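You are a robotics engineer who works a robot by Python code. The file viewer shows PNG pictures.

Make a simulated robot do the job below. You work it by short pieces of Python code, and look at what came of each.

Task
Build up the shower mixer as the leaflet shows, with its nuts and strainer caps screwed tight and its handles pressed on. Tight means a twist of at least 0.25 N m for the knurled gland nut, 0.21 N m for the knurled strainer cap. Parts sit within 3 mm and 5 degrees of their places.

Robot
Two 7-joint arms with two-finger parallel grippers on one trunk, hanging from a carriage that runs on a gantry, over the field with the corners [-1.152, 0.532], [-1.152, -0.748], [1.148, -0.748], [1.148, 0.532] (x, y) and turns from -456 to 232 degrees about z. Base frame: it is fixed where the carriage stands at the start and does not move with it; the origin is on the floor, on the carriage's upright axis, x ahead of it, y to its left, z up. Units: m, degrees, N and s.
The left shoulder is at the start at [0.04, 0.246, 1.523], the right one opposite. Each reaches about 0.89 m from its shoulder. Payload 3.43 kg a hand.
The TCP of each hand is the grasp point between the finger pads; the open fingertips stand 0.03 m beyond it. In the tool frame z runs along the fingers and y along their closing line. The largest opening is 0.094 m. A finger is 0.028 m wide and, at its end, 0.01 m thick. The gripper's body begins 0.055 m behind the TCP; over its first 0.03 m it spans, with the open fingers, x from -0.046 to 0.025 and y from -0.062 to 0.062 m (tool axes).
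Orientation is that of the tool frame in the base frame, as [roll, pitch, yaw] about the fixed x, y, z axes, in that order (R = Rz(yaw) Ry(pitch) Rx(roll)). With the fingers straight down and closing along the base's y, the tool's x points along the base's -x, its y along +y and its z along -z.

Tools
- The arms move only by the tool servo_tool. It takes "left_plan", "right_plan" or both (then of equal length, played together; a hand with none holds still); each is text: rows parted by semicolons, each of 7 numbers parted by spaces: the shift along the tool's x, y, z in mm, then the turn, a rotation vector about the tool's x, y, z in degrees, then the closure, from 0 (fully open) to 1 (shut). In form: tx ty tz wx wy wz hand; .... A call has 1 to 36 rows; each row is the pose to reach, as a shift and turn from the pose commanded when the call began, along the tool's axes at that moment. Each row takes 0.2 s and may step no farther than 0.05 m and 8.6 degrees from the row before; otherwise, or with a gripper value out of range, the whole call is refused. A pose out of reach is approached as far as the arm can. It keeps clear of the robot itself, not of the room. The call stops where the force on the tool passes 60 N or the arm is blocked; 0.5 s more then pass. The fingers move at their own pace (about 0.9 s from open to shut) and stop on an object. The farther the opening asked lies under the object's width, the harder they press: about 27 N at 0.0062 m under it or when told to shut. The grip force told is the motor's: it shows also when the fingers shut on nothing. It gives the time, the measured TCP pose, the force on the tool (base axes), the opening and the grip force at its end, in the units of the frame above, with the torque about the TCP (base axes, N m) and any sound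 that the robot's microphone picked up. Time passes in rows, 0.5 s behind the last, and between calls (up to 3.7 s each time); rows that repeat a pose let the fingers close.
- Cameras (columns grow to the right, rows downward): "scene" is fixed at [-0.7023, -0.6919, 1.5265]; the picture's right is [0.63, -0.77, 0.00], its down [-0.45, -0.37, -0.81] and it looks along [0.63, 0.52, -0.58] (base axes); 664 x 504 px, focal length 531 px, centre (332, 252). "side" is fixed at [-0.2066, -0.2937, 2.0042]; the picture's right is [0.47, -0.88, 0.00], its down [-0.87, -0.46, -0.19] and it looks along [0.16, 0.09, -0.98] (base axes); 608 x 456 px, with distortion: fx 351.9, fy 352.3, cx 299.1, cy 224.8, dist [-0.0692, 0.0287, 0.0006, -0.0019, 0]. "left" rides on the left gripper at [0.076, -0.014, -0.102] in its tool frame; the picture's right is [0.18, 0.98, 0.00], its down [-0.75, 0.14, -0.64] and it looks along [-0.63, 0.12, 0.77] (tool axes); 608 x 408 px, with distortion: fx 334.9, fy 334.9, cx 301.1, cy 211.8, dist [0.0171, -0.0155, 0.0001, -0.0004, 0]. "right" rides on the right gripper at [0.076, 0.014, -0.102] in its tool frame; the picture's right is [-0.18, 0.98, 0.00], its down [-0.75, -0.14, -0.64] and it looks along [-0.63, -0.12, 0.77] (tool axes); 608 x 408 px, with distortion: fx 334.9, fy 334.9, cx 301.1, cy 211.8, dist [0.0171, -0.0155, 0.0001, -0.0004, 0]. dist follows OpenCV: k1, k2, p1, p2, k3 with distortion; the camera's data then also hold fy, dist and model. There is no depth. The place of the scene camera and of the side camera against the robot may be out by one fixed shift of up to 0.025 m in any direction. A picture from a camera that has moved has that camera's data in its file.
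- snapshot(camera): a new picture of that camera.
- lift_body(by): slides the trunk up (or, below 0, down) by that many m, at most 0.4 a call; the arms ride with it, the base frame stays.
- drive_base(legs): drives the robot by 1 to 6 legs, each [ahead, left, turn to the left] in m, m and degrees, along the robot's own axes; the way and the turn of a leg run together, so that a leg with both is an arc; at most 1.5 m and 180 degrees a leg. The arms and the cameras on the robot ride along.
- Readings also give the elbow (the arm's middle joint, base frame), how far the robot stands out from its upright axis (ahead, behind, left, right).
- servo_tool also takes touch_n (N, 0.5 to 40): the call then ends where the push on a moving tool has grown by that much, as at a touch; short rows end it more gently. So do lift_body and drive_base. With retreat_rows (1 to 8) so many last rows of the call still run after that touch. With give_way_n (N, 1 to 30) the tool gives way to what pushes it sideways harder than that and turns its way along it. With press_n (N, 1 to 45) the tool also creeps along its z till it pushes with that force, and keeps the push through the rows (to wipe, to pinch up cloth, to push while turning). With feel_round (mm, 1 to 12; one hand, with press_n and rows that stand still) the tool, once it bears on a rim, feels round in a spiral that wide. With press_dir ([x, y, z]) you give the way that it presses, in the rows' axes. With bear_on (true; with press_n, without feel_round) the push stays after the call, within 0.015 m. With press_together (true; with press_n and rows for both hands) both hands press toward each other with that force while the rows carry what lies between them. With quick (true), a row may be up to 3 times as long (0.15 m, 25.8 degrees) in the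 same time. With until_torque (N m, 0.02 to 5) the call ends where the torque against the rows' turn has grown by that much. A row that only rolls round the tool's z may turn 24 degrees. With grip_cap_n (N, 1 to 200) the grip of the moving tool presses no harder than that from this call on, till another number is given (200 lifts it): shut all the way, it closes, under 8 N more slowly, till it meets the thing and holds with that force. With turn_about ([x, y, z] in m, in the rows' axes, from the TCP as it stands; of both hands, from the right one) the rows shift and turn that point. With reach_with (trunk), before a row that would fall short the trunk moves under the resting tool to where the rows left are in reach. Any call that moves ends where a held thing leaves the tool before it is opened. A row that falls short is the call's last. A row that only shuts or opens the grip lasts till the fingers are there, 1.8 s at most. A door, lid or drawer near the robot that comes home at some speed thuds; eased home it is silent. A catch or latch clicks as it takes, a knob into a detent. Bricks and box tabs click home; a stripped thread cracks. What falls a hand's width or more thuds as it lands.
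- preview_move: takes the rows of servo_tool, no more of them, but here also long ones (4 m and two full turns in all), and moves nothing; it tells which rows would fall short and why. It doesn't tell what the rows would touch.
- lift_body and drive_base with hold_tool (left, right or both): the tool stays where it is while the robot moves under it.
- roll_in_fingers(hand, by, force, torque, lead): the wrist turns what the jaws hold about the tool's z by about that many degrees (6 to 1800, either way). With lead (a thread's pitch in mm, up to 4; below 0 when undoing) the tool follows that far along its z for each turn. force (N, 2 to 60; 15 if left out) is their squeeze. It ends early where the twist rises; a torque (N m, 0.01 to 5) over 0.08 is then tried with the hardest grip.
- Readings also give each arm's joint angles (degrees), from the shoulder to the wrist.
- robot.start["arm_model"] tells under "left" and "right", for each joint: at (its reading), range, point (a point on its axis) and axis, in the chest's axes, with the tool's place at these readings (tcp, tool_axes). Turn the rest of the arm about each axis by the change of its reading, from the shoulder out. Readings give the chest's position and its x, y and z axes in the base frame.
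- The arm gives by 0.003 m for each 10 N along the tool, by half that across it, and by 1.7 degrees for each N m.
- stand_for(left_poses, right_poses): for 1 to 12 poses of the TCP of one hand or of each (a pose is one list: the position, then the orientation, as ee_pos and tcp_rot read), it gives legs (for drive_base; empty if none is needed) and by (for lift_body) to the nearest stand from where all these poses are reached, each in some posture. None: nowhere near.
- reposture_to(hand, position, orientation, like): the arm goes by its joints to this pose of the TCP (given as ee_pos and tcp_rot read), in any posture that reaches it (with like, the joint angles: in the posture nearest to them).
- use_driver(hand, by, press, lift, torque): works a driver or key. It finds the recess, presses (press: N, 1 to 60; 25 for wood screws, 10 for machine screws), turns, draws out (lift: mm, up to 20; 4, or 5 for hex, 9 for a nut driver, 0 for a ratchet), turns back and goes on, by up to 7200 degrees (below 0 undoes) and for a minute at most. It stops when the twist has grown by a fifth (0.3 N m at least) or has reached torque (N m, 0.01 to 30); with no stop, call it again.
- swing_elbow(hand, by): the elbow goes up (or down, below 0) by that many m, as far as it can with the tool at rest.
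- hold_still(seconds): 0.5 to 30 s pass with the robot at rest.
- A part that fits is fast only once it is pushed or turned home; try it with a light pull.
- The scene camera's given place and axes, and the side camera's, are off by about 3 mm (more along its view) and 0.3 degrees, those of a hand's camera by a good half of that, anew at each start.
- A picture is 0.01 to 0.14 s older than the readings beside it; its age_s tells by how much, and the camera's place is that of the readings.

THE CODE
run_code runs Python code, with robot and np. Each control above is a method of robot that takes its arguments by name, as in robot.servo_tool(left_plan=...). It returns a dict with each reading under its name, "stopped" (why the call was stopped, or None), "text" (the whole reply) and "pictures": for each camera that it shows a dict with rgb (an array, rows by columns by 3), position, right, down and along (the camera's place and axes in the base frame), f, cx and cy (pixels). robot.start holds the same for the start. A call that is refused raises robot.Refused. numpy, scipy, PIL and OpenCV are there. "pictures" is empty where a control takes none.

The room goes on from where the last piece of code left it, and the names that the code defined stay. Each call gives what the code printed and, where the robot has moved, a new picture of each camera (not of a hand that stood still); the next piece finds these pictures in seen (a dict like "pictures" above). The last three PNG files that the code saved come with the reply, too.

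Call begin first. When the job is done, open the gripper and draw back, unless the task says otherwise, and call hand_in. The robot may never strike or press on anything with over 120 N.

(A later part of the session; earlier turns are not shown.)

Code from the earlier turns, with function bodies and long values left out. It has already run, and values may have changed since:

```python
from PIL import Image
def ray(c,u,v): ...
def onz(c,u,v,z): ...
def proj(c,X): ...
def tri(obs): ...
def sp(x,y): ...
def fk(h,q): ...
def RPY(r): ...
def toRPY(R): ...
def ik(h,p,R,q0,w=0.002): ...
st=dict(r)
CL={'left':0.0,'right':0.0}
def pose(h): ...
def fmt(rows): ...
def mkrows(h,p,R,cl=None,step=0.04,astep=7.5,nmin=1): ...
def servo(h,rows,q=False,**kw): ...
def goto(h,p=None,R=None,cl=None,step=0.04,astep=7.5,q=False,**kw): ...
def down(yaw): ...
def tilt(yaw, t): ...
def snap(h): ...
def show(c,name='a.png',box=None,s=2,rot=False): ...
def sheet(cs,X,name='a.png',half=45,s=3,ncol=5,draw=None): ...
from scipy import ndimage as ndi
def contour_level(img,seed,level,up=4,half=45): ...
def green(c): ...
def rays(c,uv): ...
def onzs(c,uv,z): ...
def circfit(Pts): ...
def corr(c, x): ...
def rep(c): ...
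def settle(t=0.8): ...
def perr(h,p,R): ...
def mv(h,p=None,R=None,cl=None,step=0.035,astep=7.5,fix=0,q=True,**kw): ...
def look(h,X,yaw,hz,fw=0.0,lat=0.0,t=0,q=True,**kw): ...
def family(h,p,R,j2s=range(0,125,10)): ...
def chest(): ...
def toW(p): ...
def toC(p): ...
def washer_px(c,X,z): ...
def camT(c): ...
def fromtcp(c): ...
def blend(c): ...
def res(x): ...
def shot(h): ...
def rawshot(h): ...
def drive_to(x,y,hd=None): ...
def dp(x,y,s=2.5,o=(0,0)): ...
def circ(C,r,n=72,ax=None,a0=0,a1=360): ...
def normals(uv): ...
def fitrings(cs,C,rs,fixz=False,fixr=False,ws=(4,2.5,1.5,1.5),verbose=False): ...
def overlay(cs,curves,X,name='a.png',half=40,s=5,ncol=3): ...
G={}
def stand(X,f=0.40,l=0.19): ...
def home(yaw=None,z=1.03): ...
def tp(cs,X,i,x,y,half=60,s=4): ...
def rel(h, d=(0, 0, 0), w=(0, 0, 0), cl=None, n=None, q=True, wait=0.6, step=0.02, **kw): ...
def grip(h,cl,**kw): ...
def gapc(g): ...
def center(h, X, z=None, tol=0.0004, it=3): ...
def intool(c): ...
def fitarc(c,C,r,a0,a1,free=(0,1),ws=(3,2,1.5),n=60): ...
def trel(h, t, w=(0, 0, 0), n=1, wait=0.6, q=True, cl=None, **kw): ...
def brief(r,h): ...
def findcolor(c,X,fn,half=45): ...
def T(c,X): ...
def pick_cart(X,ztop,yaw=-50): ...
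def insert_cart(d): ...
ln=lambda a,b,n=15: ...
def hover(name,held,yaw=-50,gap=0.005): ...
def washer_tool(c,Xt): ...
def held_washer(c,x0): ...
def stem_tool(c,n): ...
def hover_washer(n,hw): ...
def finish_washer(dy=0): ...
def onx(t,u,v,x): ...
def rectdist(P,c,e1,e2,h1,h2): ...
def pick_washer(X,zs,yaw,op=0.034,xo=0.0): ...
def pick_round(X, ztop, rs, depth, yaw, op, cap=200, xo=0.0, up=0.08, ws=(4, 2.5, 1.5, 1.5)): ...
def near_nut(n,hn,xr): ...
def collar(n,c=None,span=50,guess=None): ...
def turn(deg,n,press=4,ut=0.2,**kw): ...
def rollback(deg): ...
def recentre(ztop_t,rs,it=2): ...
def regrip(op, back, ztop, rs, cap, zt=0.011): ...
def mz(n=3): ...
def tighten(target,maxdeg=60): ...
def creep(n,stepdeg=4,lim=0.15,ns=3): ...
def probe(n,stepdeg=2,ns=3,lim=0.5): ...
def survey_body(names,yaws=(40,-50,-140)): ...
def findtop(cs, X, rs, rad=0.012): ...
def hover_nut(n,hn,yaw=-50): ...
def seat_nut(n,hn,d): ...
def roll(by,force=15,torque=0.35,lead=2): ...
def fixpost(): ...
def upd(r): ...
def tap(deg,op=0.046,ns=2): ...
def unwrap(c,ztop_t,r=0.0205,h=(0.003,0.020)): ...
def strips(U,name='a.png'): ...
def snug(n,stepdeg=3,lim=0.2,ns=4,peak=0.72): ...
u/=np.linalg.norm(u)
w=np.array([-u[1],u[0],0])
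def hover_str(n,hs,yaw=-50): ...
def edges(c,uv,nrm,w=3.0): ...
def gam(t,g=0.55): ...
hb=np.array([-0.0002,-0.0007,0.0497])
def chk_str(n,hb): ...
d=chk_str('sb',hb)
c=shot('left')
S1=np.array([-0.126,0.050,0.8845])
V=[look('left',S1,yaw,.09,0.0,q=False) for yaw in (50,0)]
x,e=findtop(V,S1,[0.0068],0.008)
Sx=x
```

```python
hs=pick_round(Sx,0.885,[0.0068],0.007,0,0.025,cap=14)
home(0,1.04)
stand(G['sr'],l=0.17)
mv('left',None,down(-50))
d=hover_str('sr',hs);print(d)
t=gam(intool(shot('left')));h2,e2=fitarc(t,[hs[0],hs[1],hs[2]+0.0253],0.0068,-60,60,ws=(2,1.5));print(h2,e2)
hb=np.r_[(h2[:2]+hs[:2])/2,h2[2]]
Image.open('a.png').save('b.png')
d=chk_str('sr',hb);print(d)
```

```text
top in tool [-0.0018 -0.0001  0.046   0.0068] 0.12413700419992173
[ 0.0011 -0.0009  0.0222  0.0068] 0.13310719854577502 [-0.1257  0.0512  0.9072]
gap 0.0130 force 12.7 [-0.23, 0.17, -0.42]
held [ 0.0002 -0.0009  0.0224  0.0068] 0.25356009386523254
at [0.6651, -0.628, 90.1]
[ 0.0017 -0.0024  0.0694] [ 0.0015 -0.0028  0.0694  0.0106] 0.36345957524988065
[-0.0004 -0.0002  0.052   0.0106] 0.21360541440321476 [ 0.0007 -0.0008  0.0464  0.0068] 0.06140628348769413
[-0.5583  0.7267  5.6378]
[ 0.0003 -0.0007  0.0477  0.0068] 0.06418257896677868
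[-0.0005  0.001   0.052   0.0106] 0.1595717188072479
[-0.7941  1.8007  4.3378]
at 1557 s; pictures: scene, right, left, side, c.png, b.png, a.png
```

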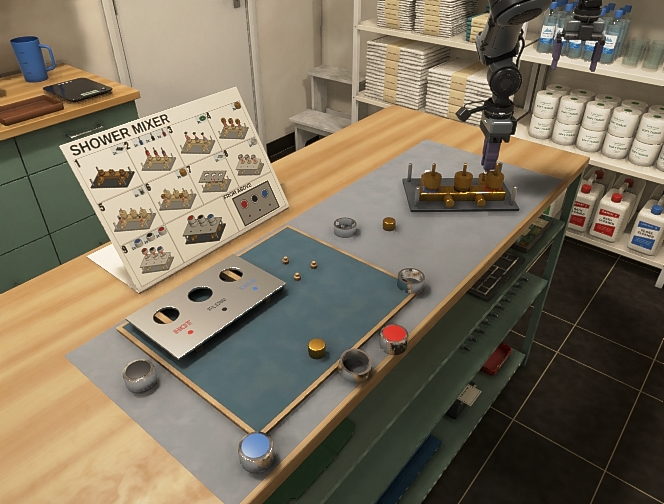

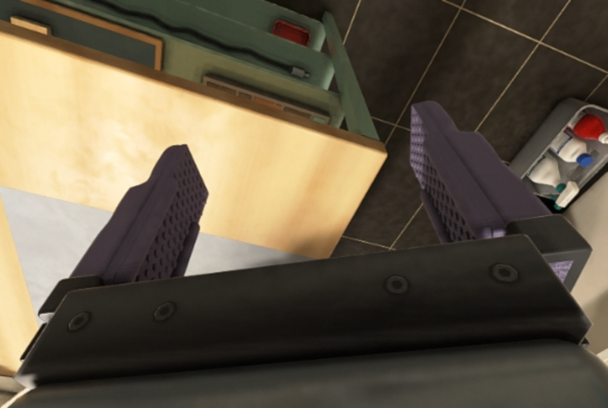

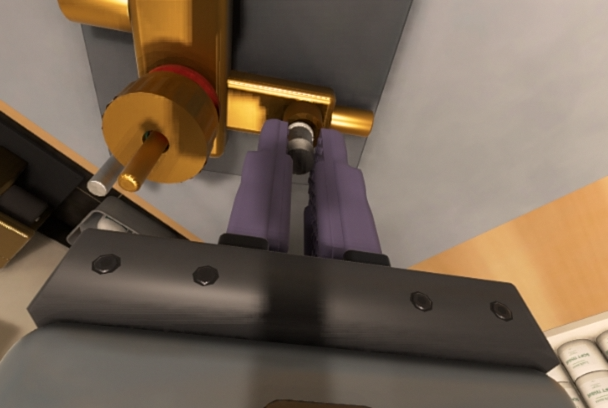

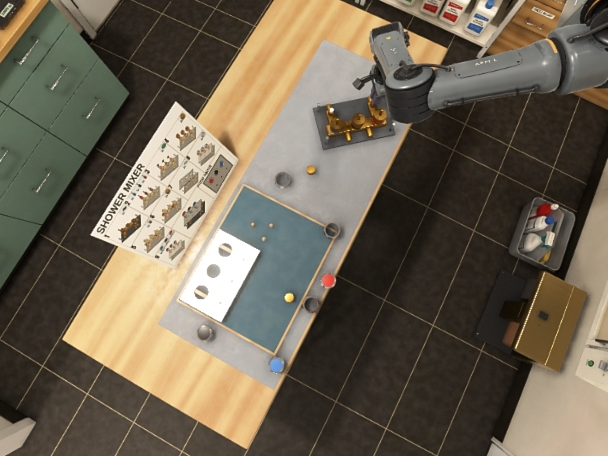

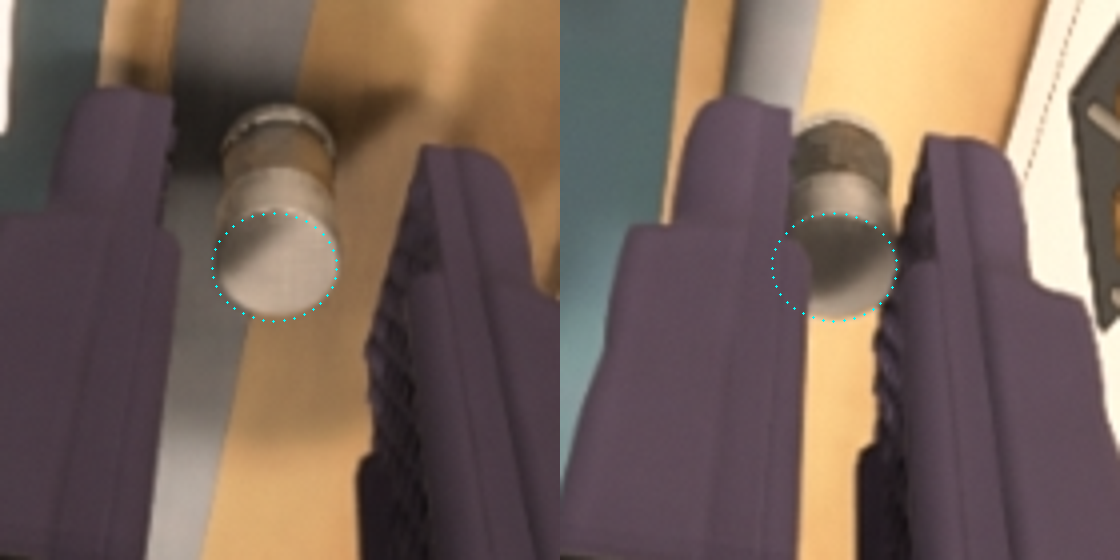

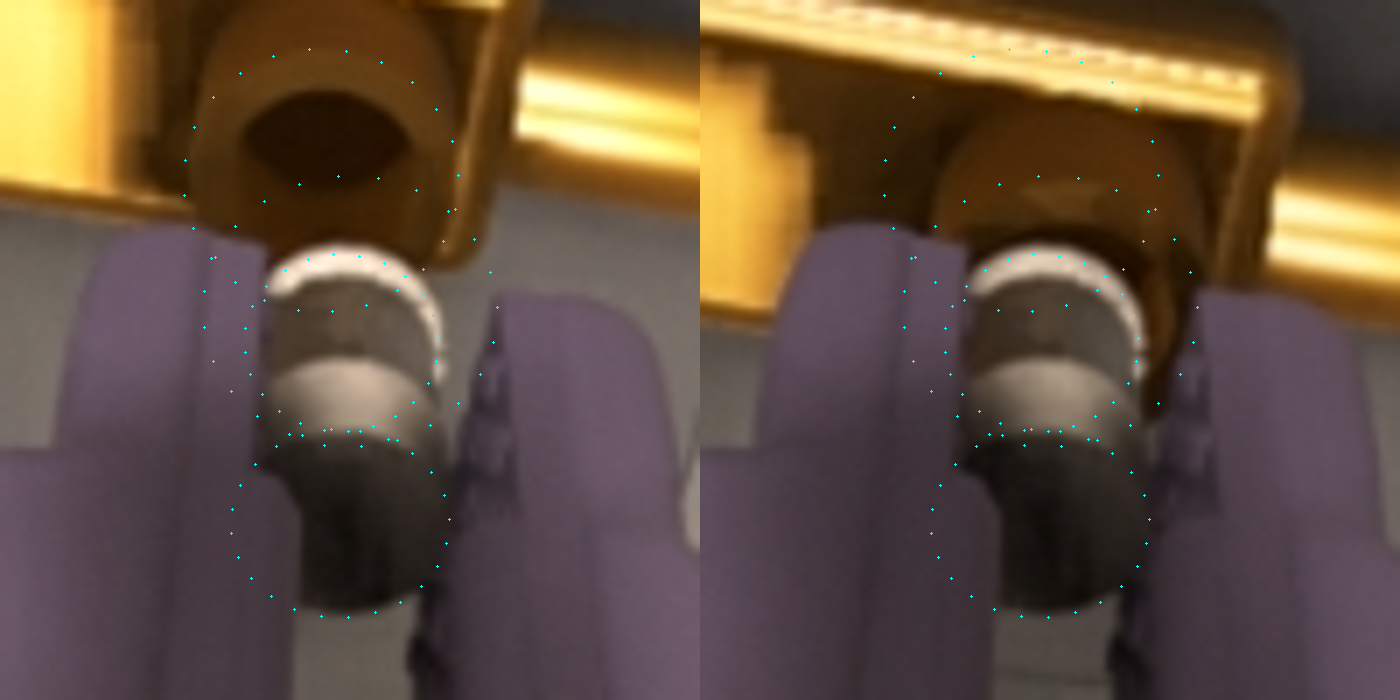

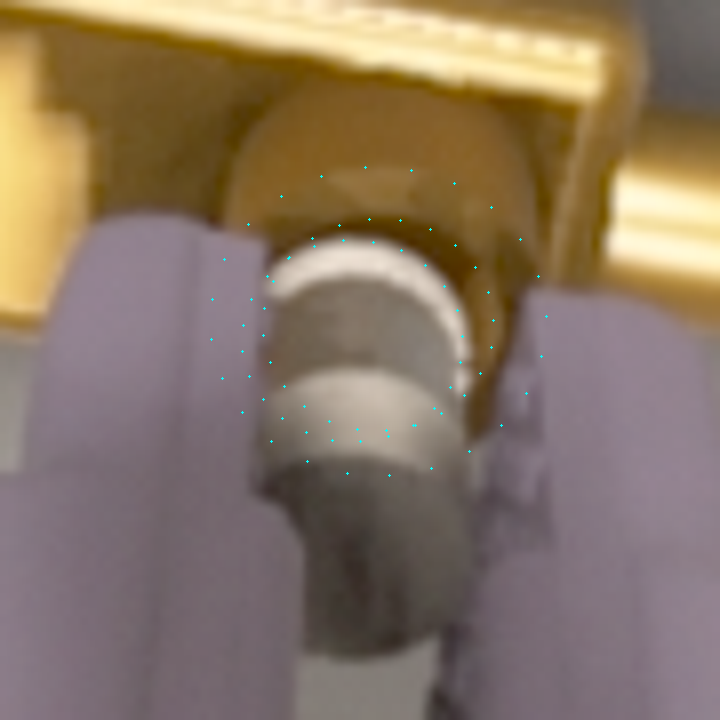

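```python
trel('left',[-0.7,1.5,1.5])
d=chk_str('sr',hb);print(d)
if np.hypot(d[0],d[1])>0.4:
    trel('left',[d[0]*.7,d[1]*.7,0]);d=chk_str('sr',hb);print(d)
r=trel('left',[0,0,22],n=20,touch_n=2)
print('bottom',st['left_ee_pos'][2]-hb[2],'tips',st['left_ee_pos'][2]-0.03,st['left_mean force'])
c=shot('left');overlay([gam(intool(c))],[],[0,0,.04],'b.png',half=45,s=8)
```

```text
[ 0.001  -0.0005  0.0498  0.0106] 0.28580745055421725
[0.7446 0.3368 2.1693]
[ 0.0008 -0.0014  0.0505  0.0106] 0.1653584522907194
[ 0.5093 -0.5482  2.8527]
left pos [ 0.4899 -0.2274  0.9333] rot [-179.9, 0.2, 129.6] F [0.3, 1.1, 0.8] M [-0.03, -0.01, 0.03] gap 0.0130 g 13.2 q [  67   32 -111   91  -57  -20    6]
  >> stops so far: 1 | stopped in row 18 (left hand): the force on the tool changed by as much as was asked; the commanded pose now lies on the row's line, as far along as the tool got
bottom 0.8857224027415305 tips 0.9034 [-0.35, -0.21, 0.07]
at 1564 s; pictures: scene, left, side, a.png, b.png
```

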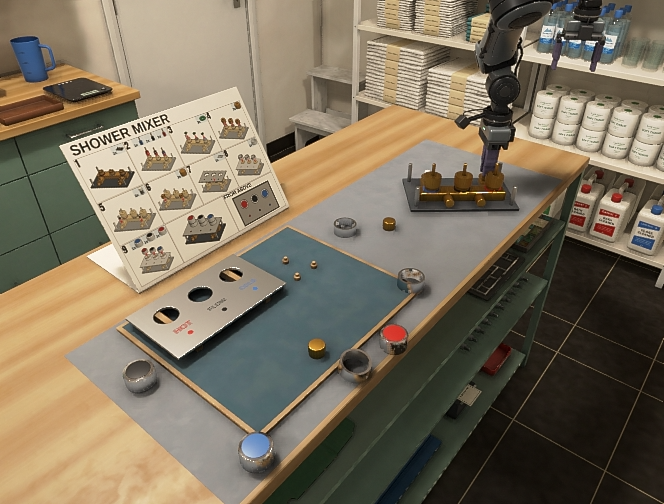

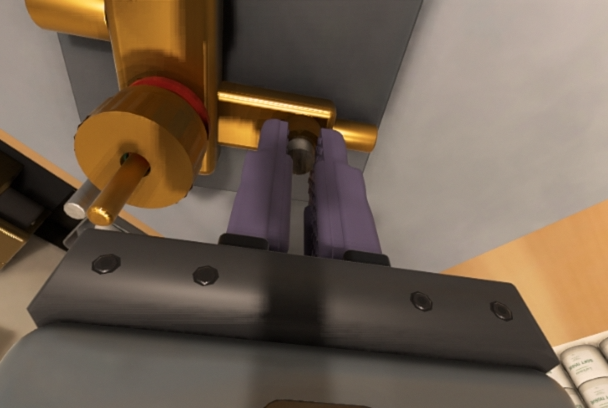

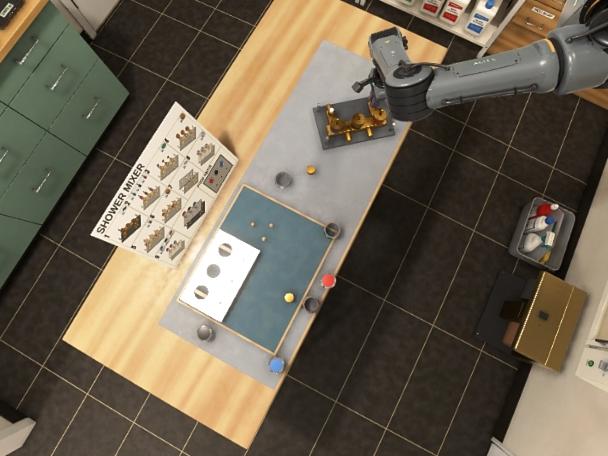

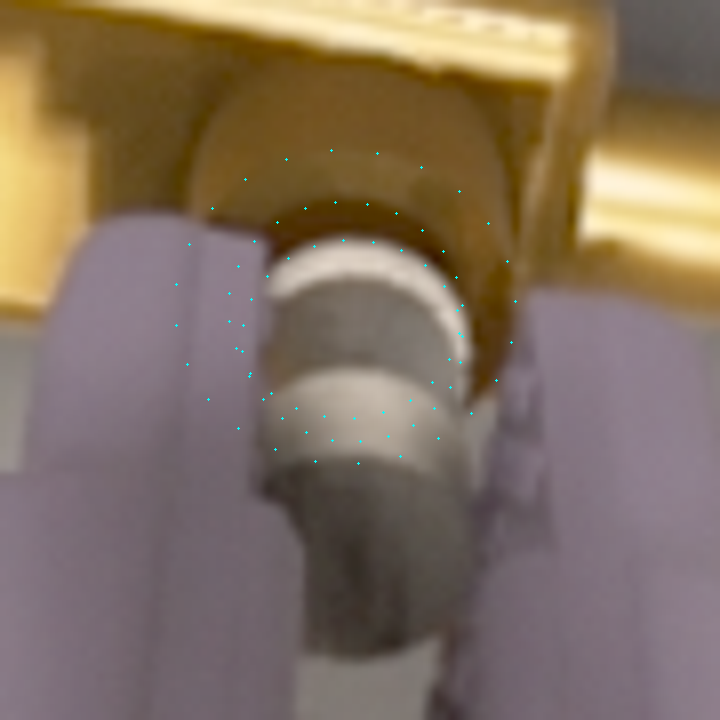

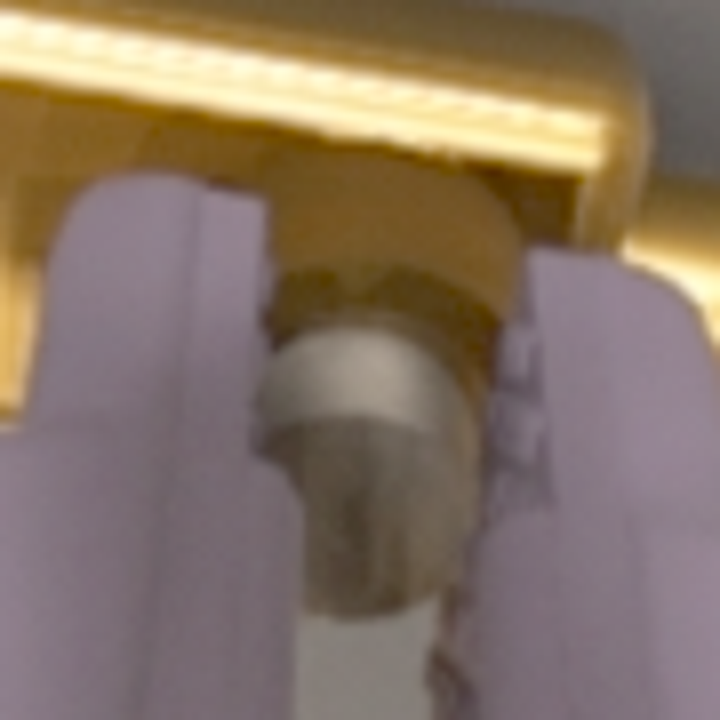

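```python
r=trel('left',[0,0,4],n=4,touch_n=5);print('bottom',st['left_ee_pos'][2]-hb[2])
grip('left',gapc(0.026));rel('left',[0,0,0.09])
grip('left',0.0)
VR=[look('left',G['sr'],yaw,.115,0.0) for yaw in (-140,-50,40)]
x,e=fitrings(VR,[*G['sr'][:2],0.9106],[0.0068]);print('strainer top',x,e)
show(VR[0],'b.png',box=(0,0,608,260),s=2.5)
PF=G['red']+u*0.039+w*0.083;PF[2]=0.920
x,e=findtop(VR[:2],PF,[0.0045],0.008);print('post',x,e,(x[:3]-G['sr'])@u,(x[:3]-G['sr'])@w,np.linalg.norm(x[:2]-G['sr'][:2]));G['post_rf']=x[:3]
home(-50,1.04)
C2=np.array([0.182,-0.147,0.880])
stand(C2,l=0.2)
V=[look('left',C2,yaw,.09,0.0) for yaw in (-140,-50,30)]
x,e=findtop(V,C2,[0.014],0.008);x,e=fitrings(V,x[:3],x[3:]);print(x,e);Cx=x
overlay(V,[circ(x[:3],x[3],36),circ([x[0],x[1],0.860],x[3],36)],C2,'a.png',half=45,s=5)
```

```text
left pos [ 0.4897 -0.2277  0.9334] rot [-179.9, 0.2, 129.6] F [-0.6, -1.7, 0.2] M [-0.03, -0.03, -0.01] gap 0.0130 g 12.3 q [  67   32 -111   91  -56  -20    6]
  >> stops so far: 1 | stopped in row 4 (left hand): the force on the tool changed by as much as was asked; the commanded pose now lies on the row's line, as far along as the tool got
bottom 0.8857224027415305
gap 0.0259 force 0.1 [0.07, 0.16, -0.04]
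gap 0.0938 force 0.1 [0.14, 0.45, -0.01]
strainer top [ 0.4906 -0.2279  0.91    0.0071] 0.3649341283467019
post [ 0.5354 -0.2411  0.92    0.0045] 0.464326292740467 0.03932950408180352 0.025082452983612356 0.04664696494945544
at [0.3795, -0.5431, 90.3]
[ 0.1816 -0.1447  0.8788  0.0134] 0.25353154429683694
at 1602 s; pictures: scene, right, left, side, b.png, a.png
```

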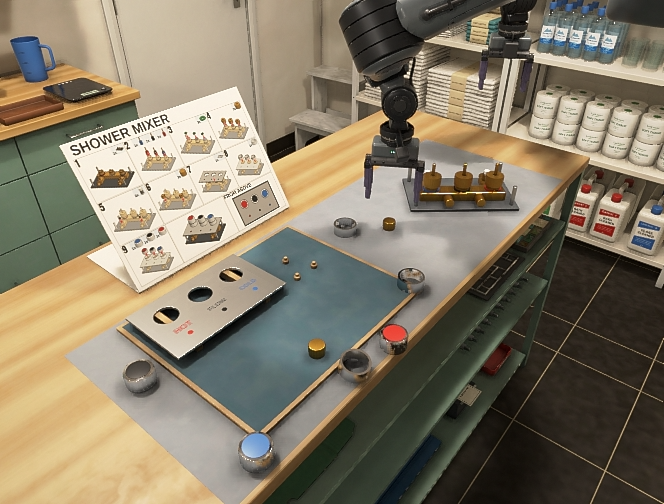

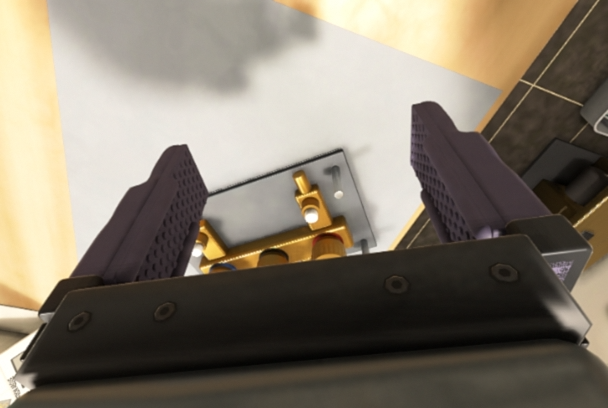

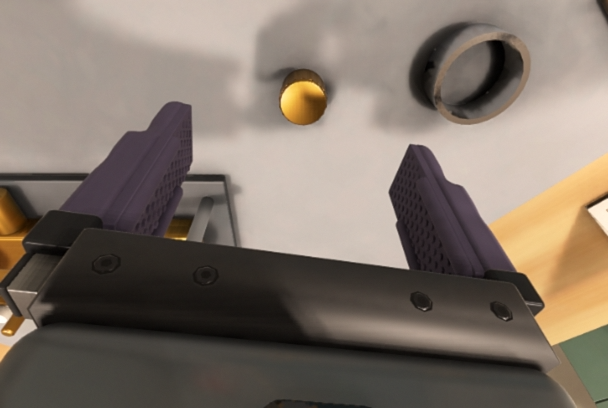

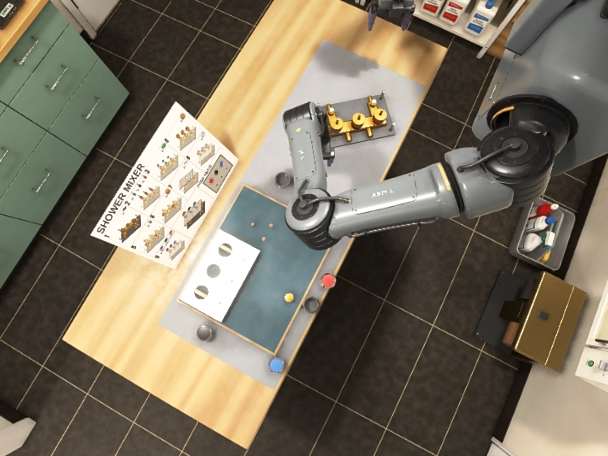

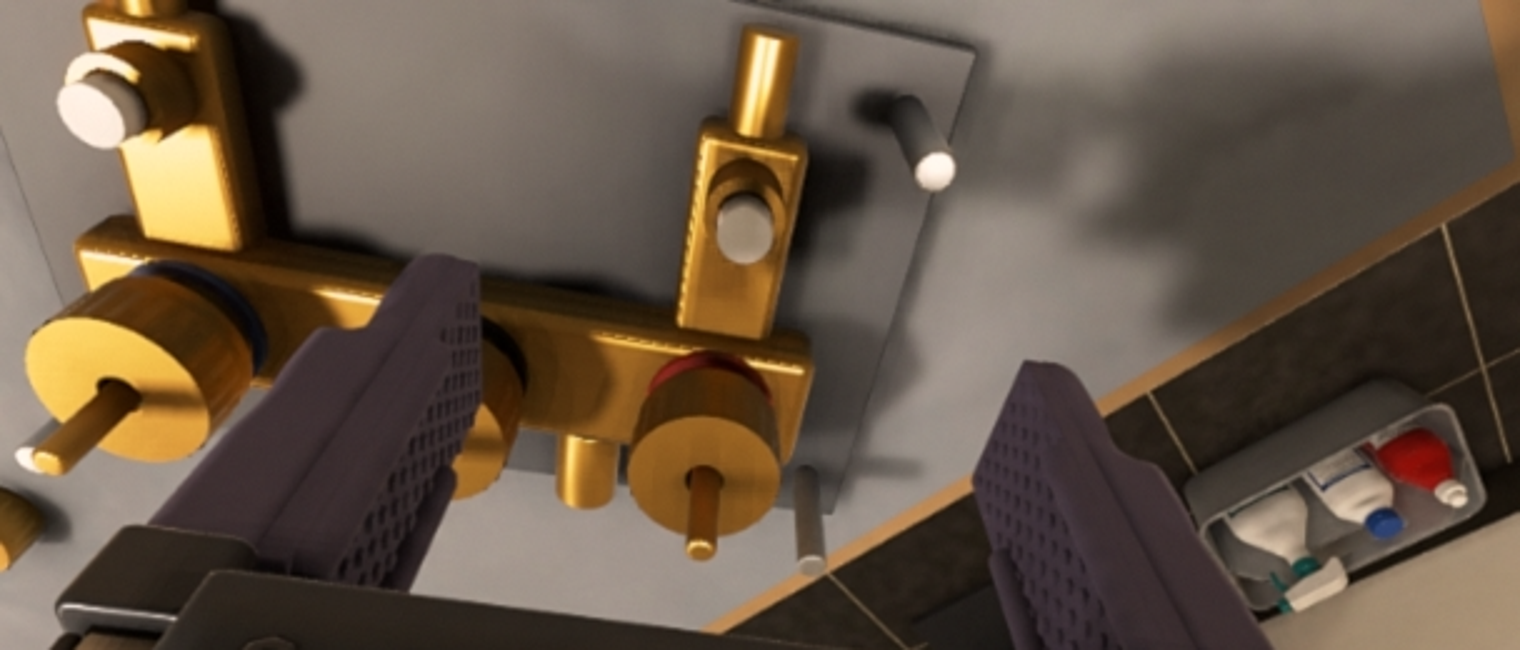

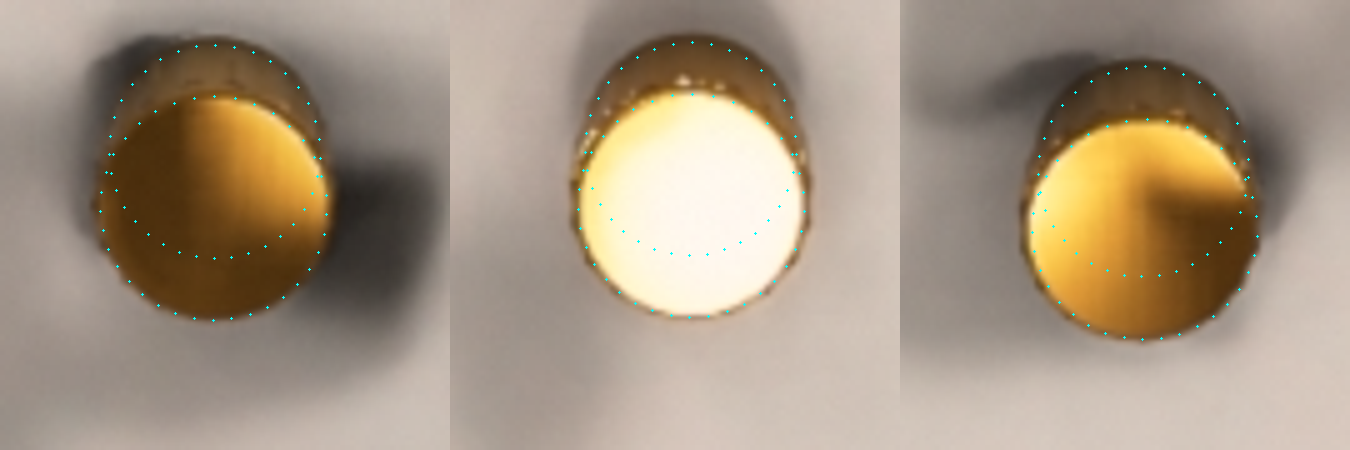

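```python
hc=pick_round(Cx,0.8795,[0.0134],0.013,-50,0.040)
def chk_cap(n,hb,name='a.png'):
    c2=shot('left');t2=gam(intool(c2));Xs=T(c2,[*G[n][:2],0.9005])
    x2,e=fitarc(t2,[hb[0],hb[1],Xs[2]],0.0106,-65,65);print(x2,e)
    overlay([t2],[circ(x2[:3],.0106,24),circ(hb,.0143,36),circ(hc,.0134,36)],[0,0,.045],name,half=55,s=7)
    return (x2[:3]-hb)*1000
def hover_cap(n,hc,yaw=-50):
    X=G[n];hb=np.array([hc[0],hc[1],hc[2]+0.0195])
    mv('left',[X[0],X[1],1.04],down(yaw))
    mv('left',[X[0],X[1],0.901+hb[2]+0.05],down(yaw))
    c=shot('left');t=intool(c);Xs=T(c,[X[0],X[1],0.9103])
    xr,e=fitrings([t],Xs,[0.0069],fixz=True,fixr=True);print(Xs,xr,e)
    overlay([t],[circ(xr[:3],.0069,24)],[0,0,.06],'b.png',half=55,s=6)
    trel('left',[(xr[0]-hb[0])*1000,(xr[1]-hb[1])*1000,(Xs[2]-hb[2]-0.008)*1000],n=4)
    return hb,chk_cap(n,hb)
home(-50,1.04)
stand(G['sb'],l=0.17)
hb,d=hover_cap('sb',hc);print(d)
```

```text
top in tool [ 0.0027 -0.0023  0.0432  0.0134] 0.13128248360261932
[-0.001  -0.0006  0.0181  0.0134] 0.2435504318597928 [ 0.1804 -0.1441  0.8976]
gap 0.0262 force 27.0 [0.26, -0.08, 0.79]
held [-0.0002 -0.0012  0.0187  0.0134] 0.24378724380448785
at [0.5699, -0.5158, 90.1]
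[0.001  0.0012 0.0788] [0.0018 0.0006 0.0788 0.0069] 0.251153615776534
[-0.0011 -0.0016  0.0568  0.0106] 0.18884449442959805
[-0.9737 -0.4045 18.613 ]
at 1628 s; pictures: scene, right, left, side, c.png, b.png, a.png
```

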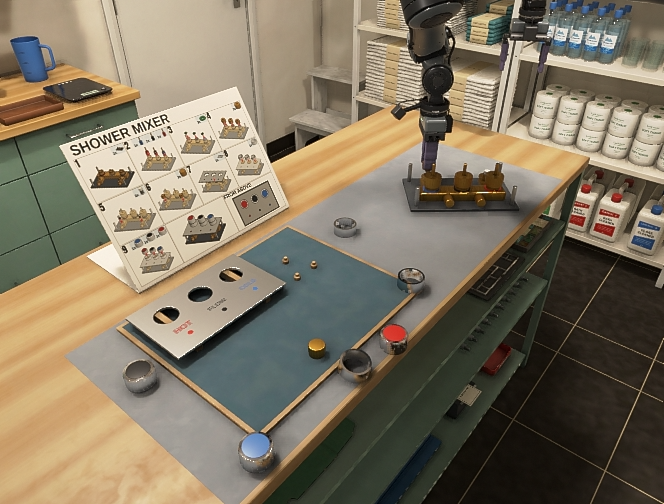

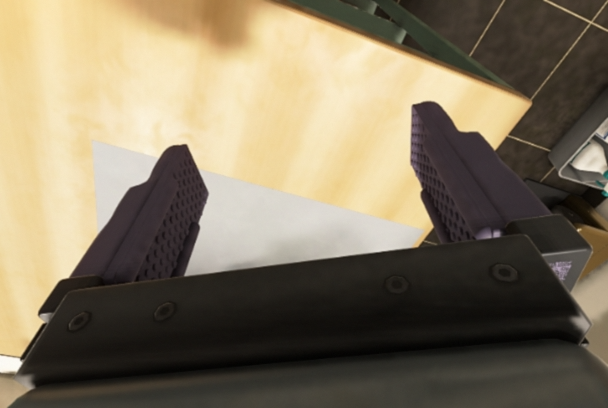

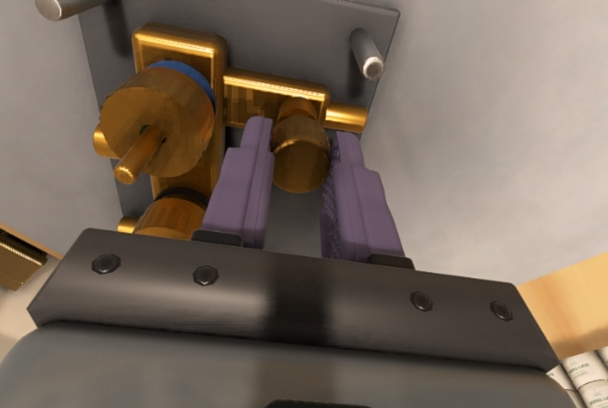

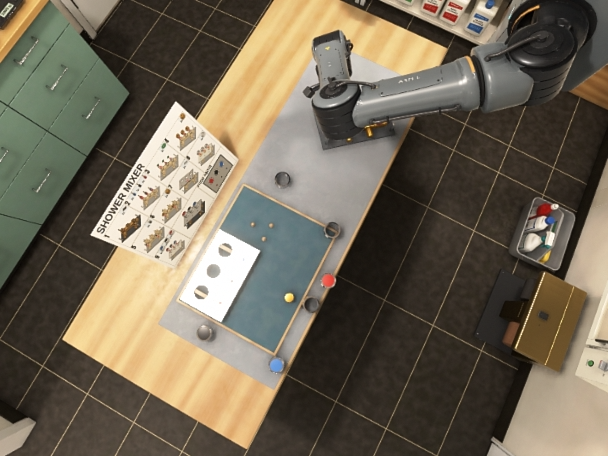

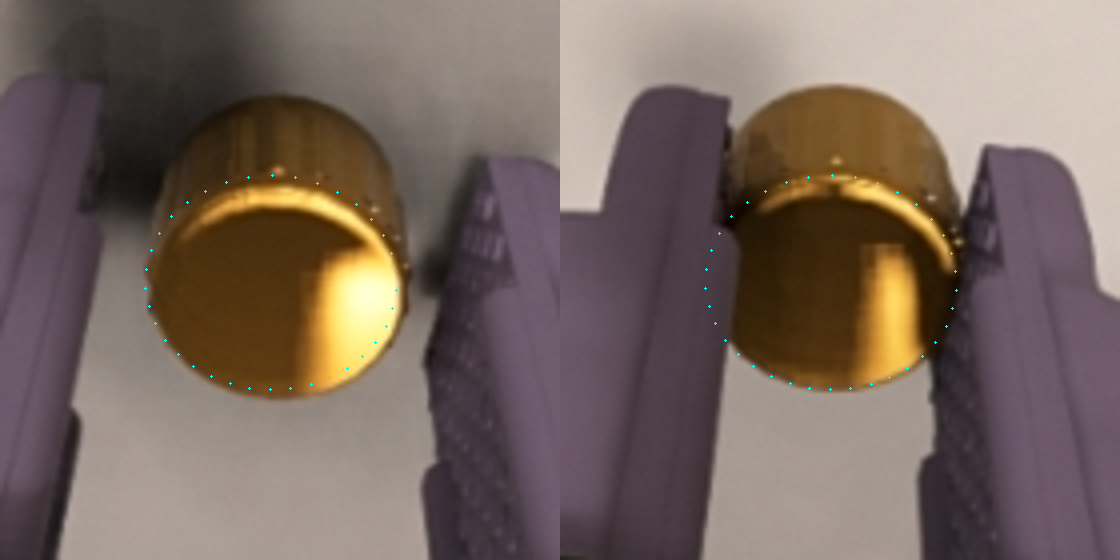

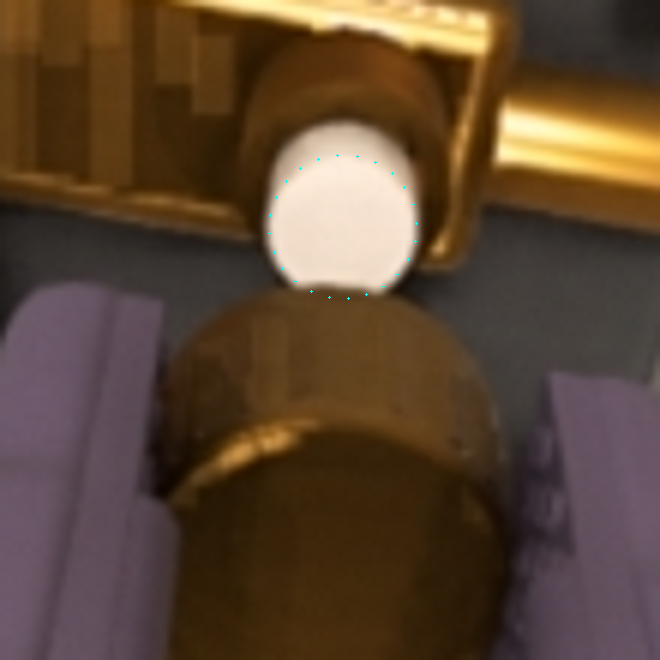

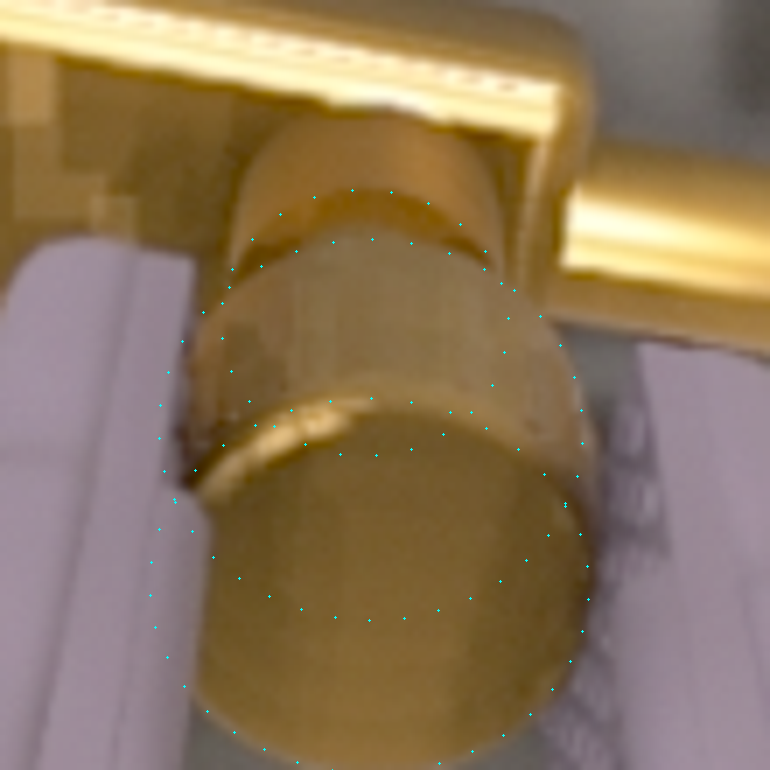

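```python
def seat_cap(hc,d):
    trel('left',[d[0],d[1],3])
    trel('left',[0,0,(pose('left')[0][2]-hc[2]-0.9235)*1000],n=6,touch_n=2)
    r=servo('left',[[0,0,0,0,0,0,1.0]]*10,press_n=4);settle()
    print('cap top',st['left_ee_pos'][2]-hc[2],st['left_mean force'])
    c=shot('left');overlay([gam(intool(c))],[],[0,0,.04],'a.png',half=55,s=7)
seat_cap(hc,[-1.3,-0.7])
```

```text
left pos [ 0.3926 -0.1133  0.94  ] rot [-179.7, 0.4, 129.9] F [0.1, -0.7, 3.0] M [0.0, -0.07, 0.0] gap 0.0262 g 26.7 q [  65   32 -107   91  -59  -21    5]
  >> stops so far: 1
cap top 0.9213183590559122 [0.03, -0.76, 3.2]
at 1635 s; pictures: scene, left, side, a.png
```

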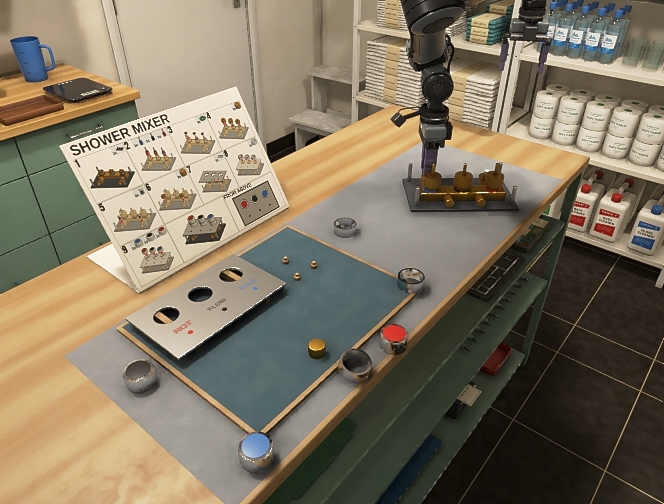

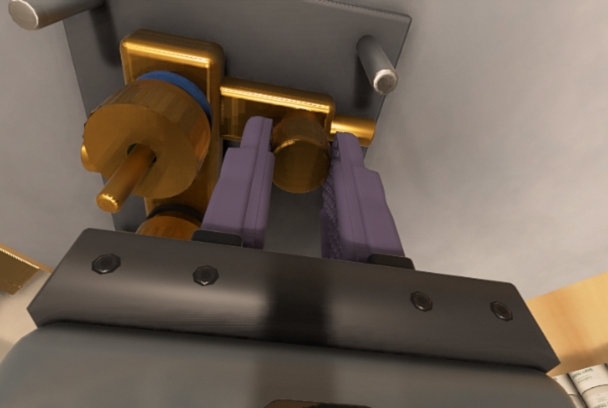

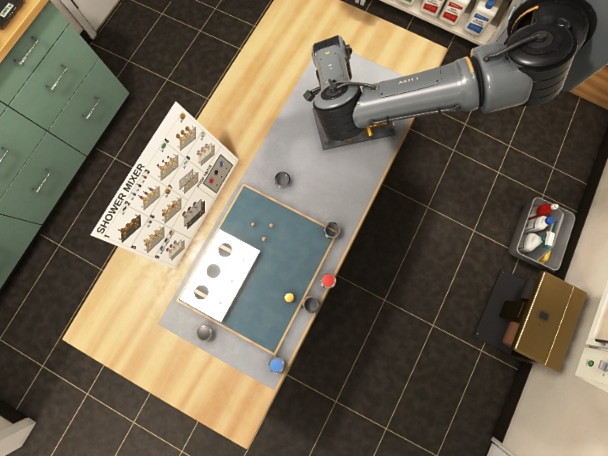

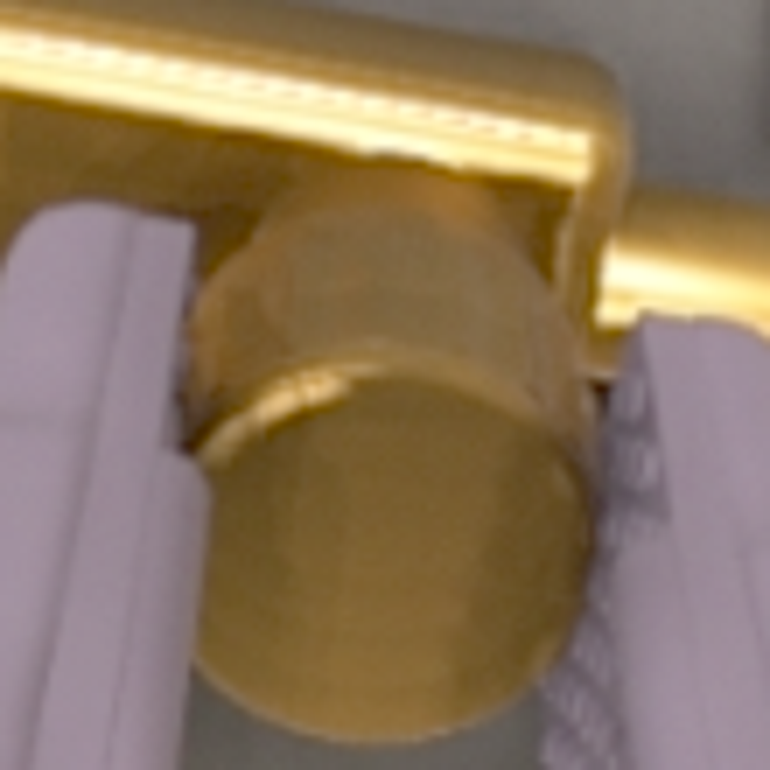

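```python
r=servo('left',[[0,0,0,0,0,0,1.0]]*4,press_n=5,feel_round=2);settle()
print('cap top',st['left_ee_pos'][2]-hc[2],st['left_mean force'])
c=shot('left');overlay([gam(intool(c))],[],[0,0,.04],'a.png',half=55,s=7)
```

```text
!! the left tool went since the first touch: [0.0002, 0.0006, -0.0049]
left pos [ 0.3932 -0.1134  0.9359] rot [-179.5, 0.5, 129.3] F [0.7, -1.3, -2.7] M [0.0, -0.03, -0.01] gap 0.0262 g 27.1 q [  64   32 -106   89  -60  -21    4]
  >> the left tool went since the first touch: [0.0002, 0.0006, -0.0049] | stops so far: 1 | stopped in row 4 (left hand): it sank and bears again, or is held from two sides; the commanded pose is now the measured one
cap top 0.9172183590559122 [1.36, -1.55, -2.55]
at 1648 s; pictures: scene, left, side, a.png
```

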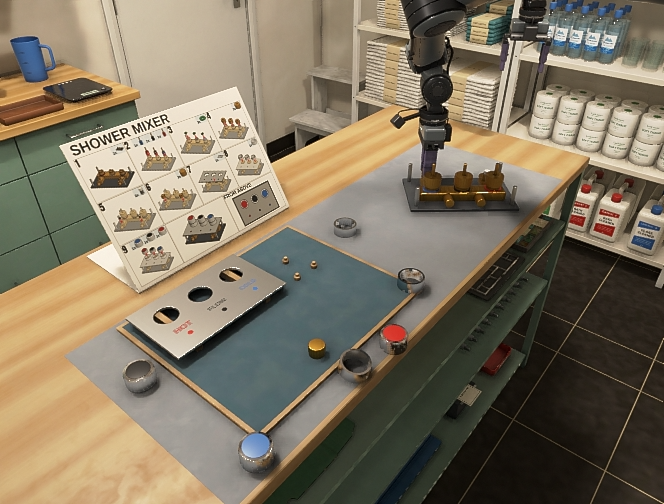

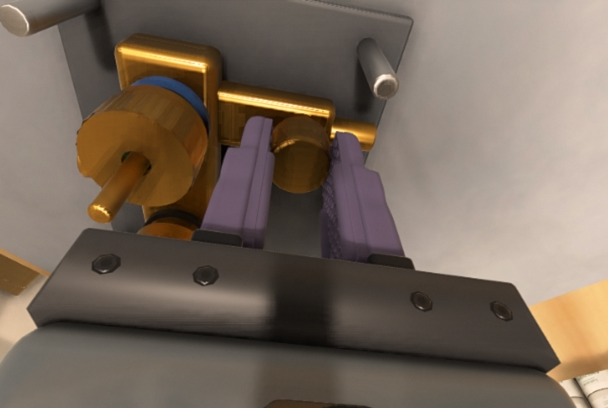

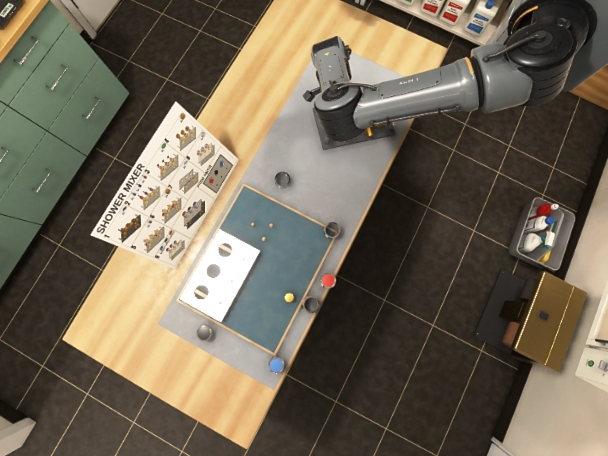

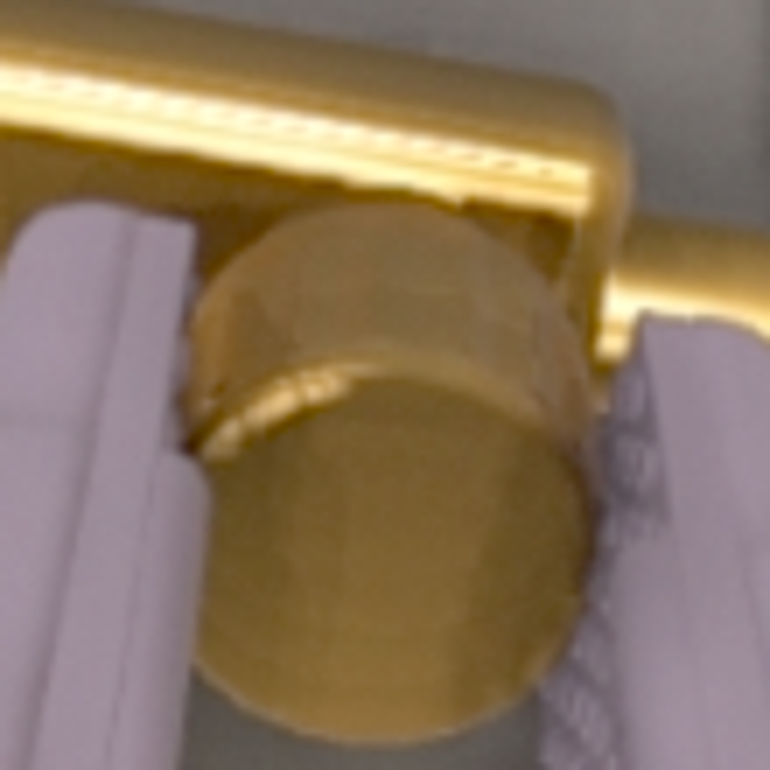

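```python
def turnq(deg,n,press=3,ut=0.15):
    rows=[[0,0,0,0,0,deg*i/n,1.0] for i in range(1,n+1)]
    y0=st['left_tcp_rot'][2]
    r=robot.servo_tool(left_plan=fmt(rows),until_torque=ut,press_n=press);upd(r);CL['left']=1.0;m0=st['left_moment'];settle(0.5)
    a=(y0-st['left_tcp_rot'][2]+90)%360-90
    print('turned %.0f z %.4f F %s M0 %s M %s gap %.4f J7 %.0f %s'%(a,st['left_ee_pos'][2],st['left_mean force'],m0,st['left_moment'][2],st['left_finger_gap'],st['left_joint angles'][6],r.get('stopped') or ''))
    return r,a
def cap_regrip(ztop,cap=20,j7=95):
    servo('left',[[0]*6+[gapc(0.036)]]*2,True);settle(0.5)
    rollback(j7-st['left_joint angles'][6])
    fixpost()
    p=pose('left')[0];mv('left',[p[0],p[1],ztop+0.017],down(round(st['left_tcp_rot'][2])-180))
    recentre(pose('left')[0][2]-ztop,[0.0134])
    grip('left',1.0,grip_cap_n=cap)
TOT=0
for i in range(3):
    r,a=turnq(45,10);TOT+=a
    if r.get('stopped'): break
if not r.get('stopped'):
    cap_regrip(0.9165)
    for i in range(5):
        r,a=turnq(44,12);TOT+=a
        if r.get('stopped'): break
print(TOT)
c=shot('left');overlay([gam(intool(c))],[],[0,0,.04],'a.png',half=55,s=7)
```

```text
turned 45 z 0.9358 F [1.67, -2.75, 0.41] M0 [0.03, 0.03, 0.03] M 0.0 gap 0.0262 J7 -37 
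turned 45 z 0.9356 F [1.03, -3.72, 2.52] M0 [0.0, 0.02, 0.02] M 0.04 gap 0.0264 J7 -78 
turned 45 z 0.9355 F [2.22, -4.21, 0.84] M0 [0.04, 0.07, 0.01] M 0.0 gap 0.0263 J7 -118 
recentre [-0.0006 -0.0011  0.017 ] 0.3445717297422138
gap 0.0266 force 15.1 [-0.51, -0.26, -0.17]
turned 44 z 0.9329 F [-0.05, -0.96, 3.49] M0 [0.0, -0.01, 0.02] M 0.04 gap 0.0266 J7 43 
turned 44 z 0.9328 F [-0.9, -3.41, 4.0] M0 [-0.05, -0.1, 0.02] M 0.03 gap 0.0266 J7 3 
turned 44 z 0.9327 F [-1.61, -2.76, 3.3] M0 [0.0, 0.0, -0.01] M 0.0 gap 0.0266 J7 -36 
turned 44 z 0.9326 F [-2.35, -2.1, 3.38] M0 [0.01, -0.02, 0.01] M 0.05 gap 0.0266 J7 -75 
turned 44 z 0.9312 F [-2.36, -2.44, 3.27] M0 [0.04, 0.01, 0.03] M 0.02 gap 0.0266 J7 -116 
355.0
at 1689 s; pictures: scene, left, side, a.png
```

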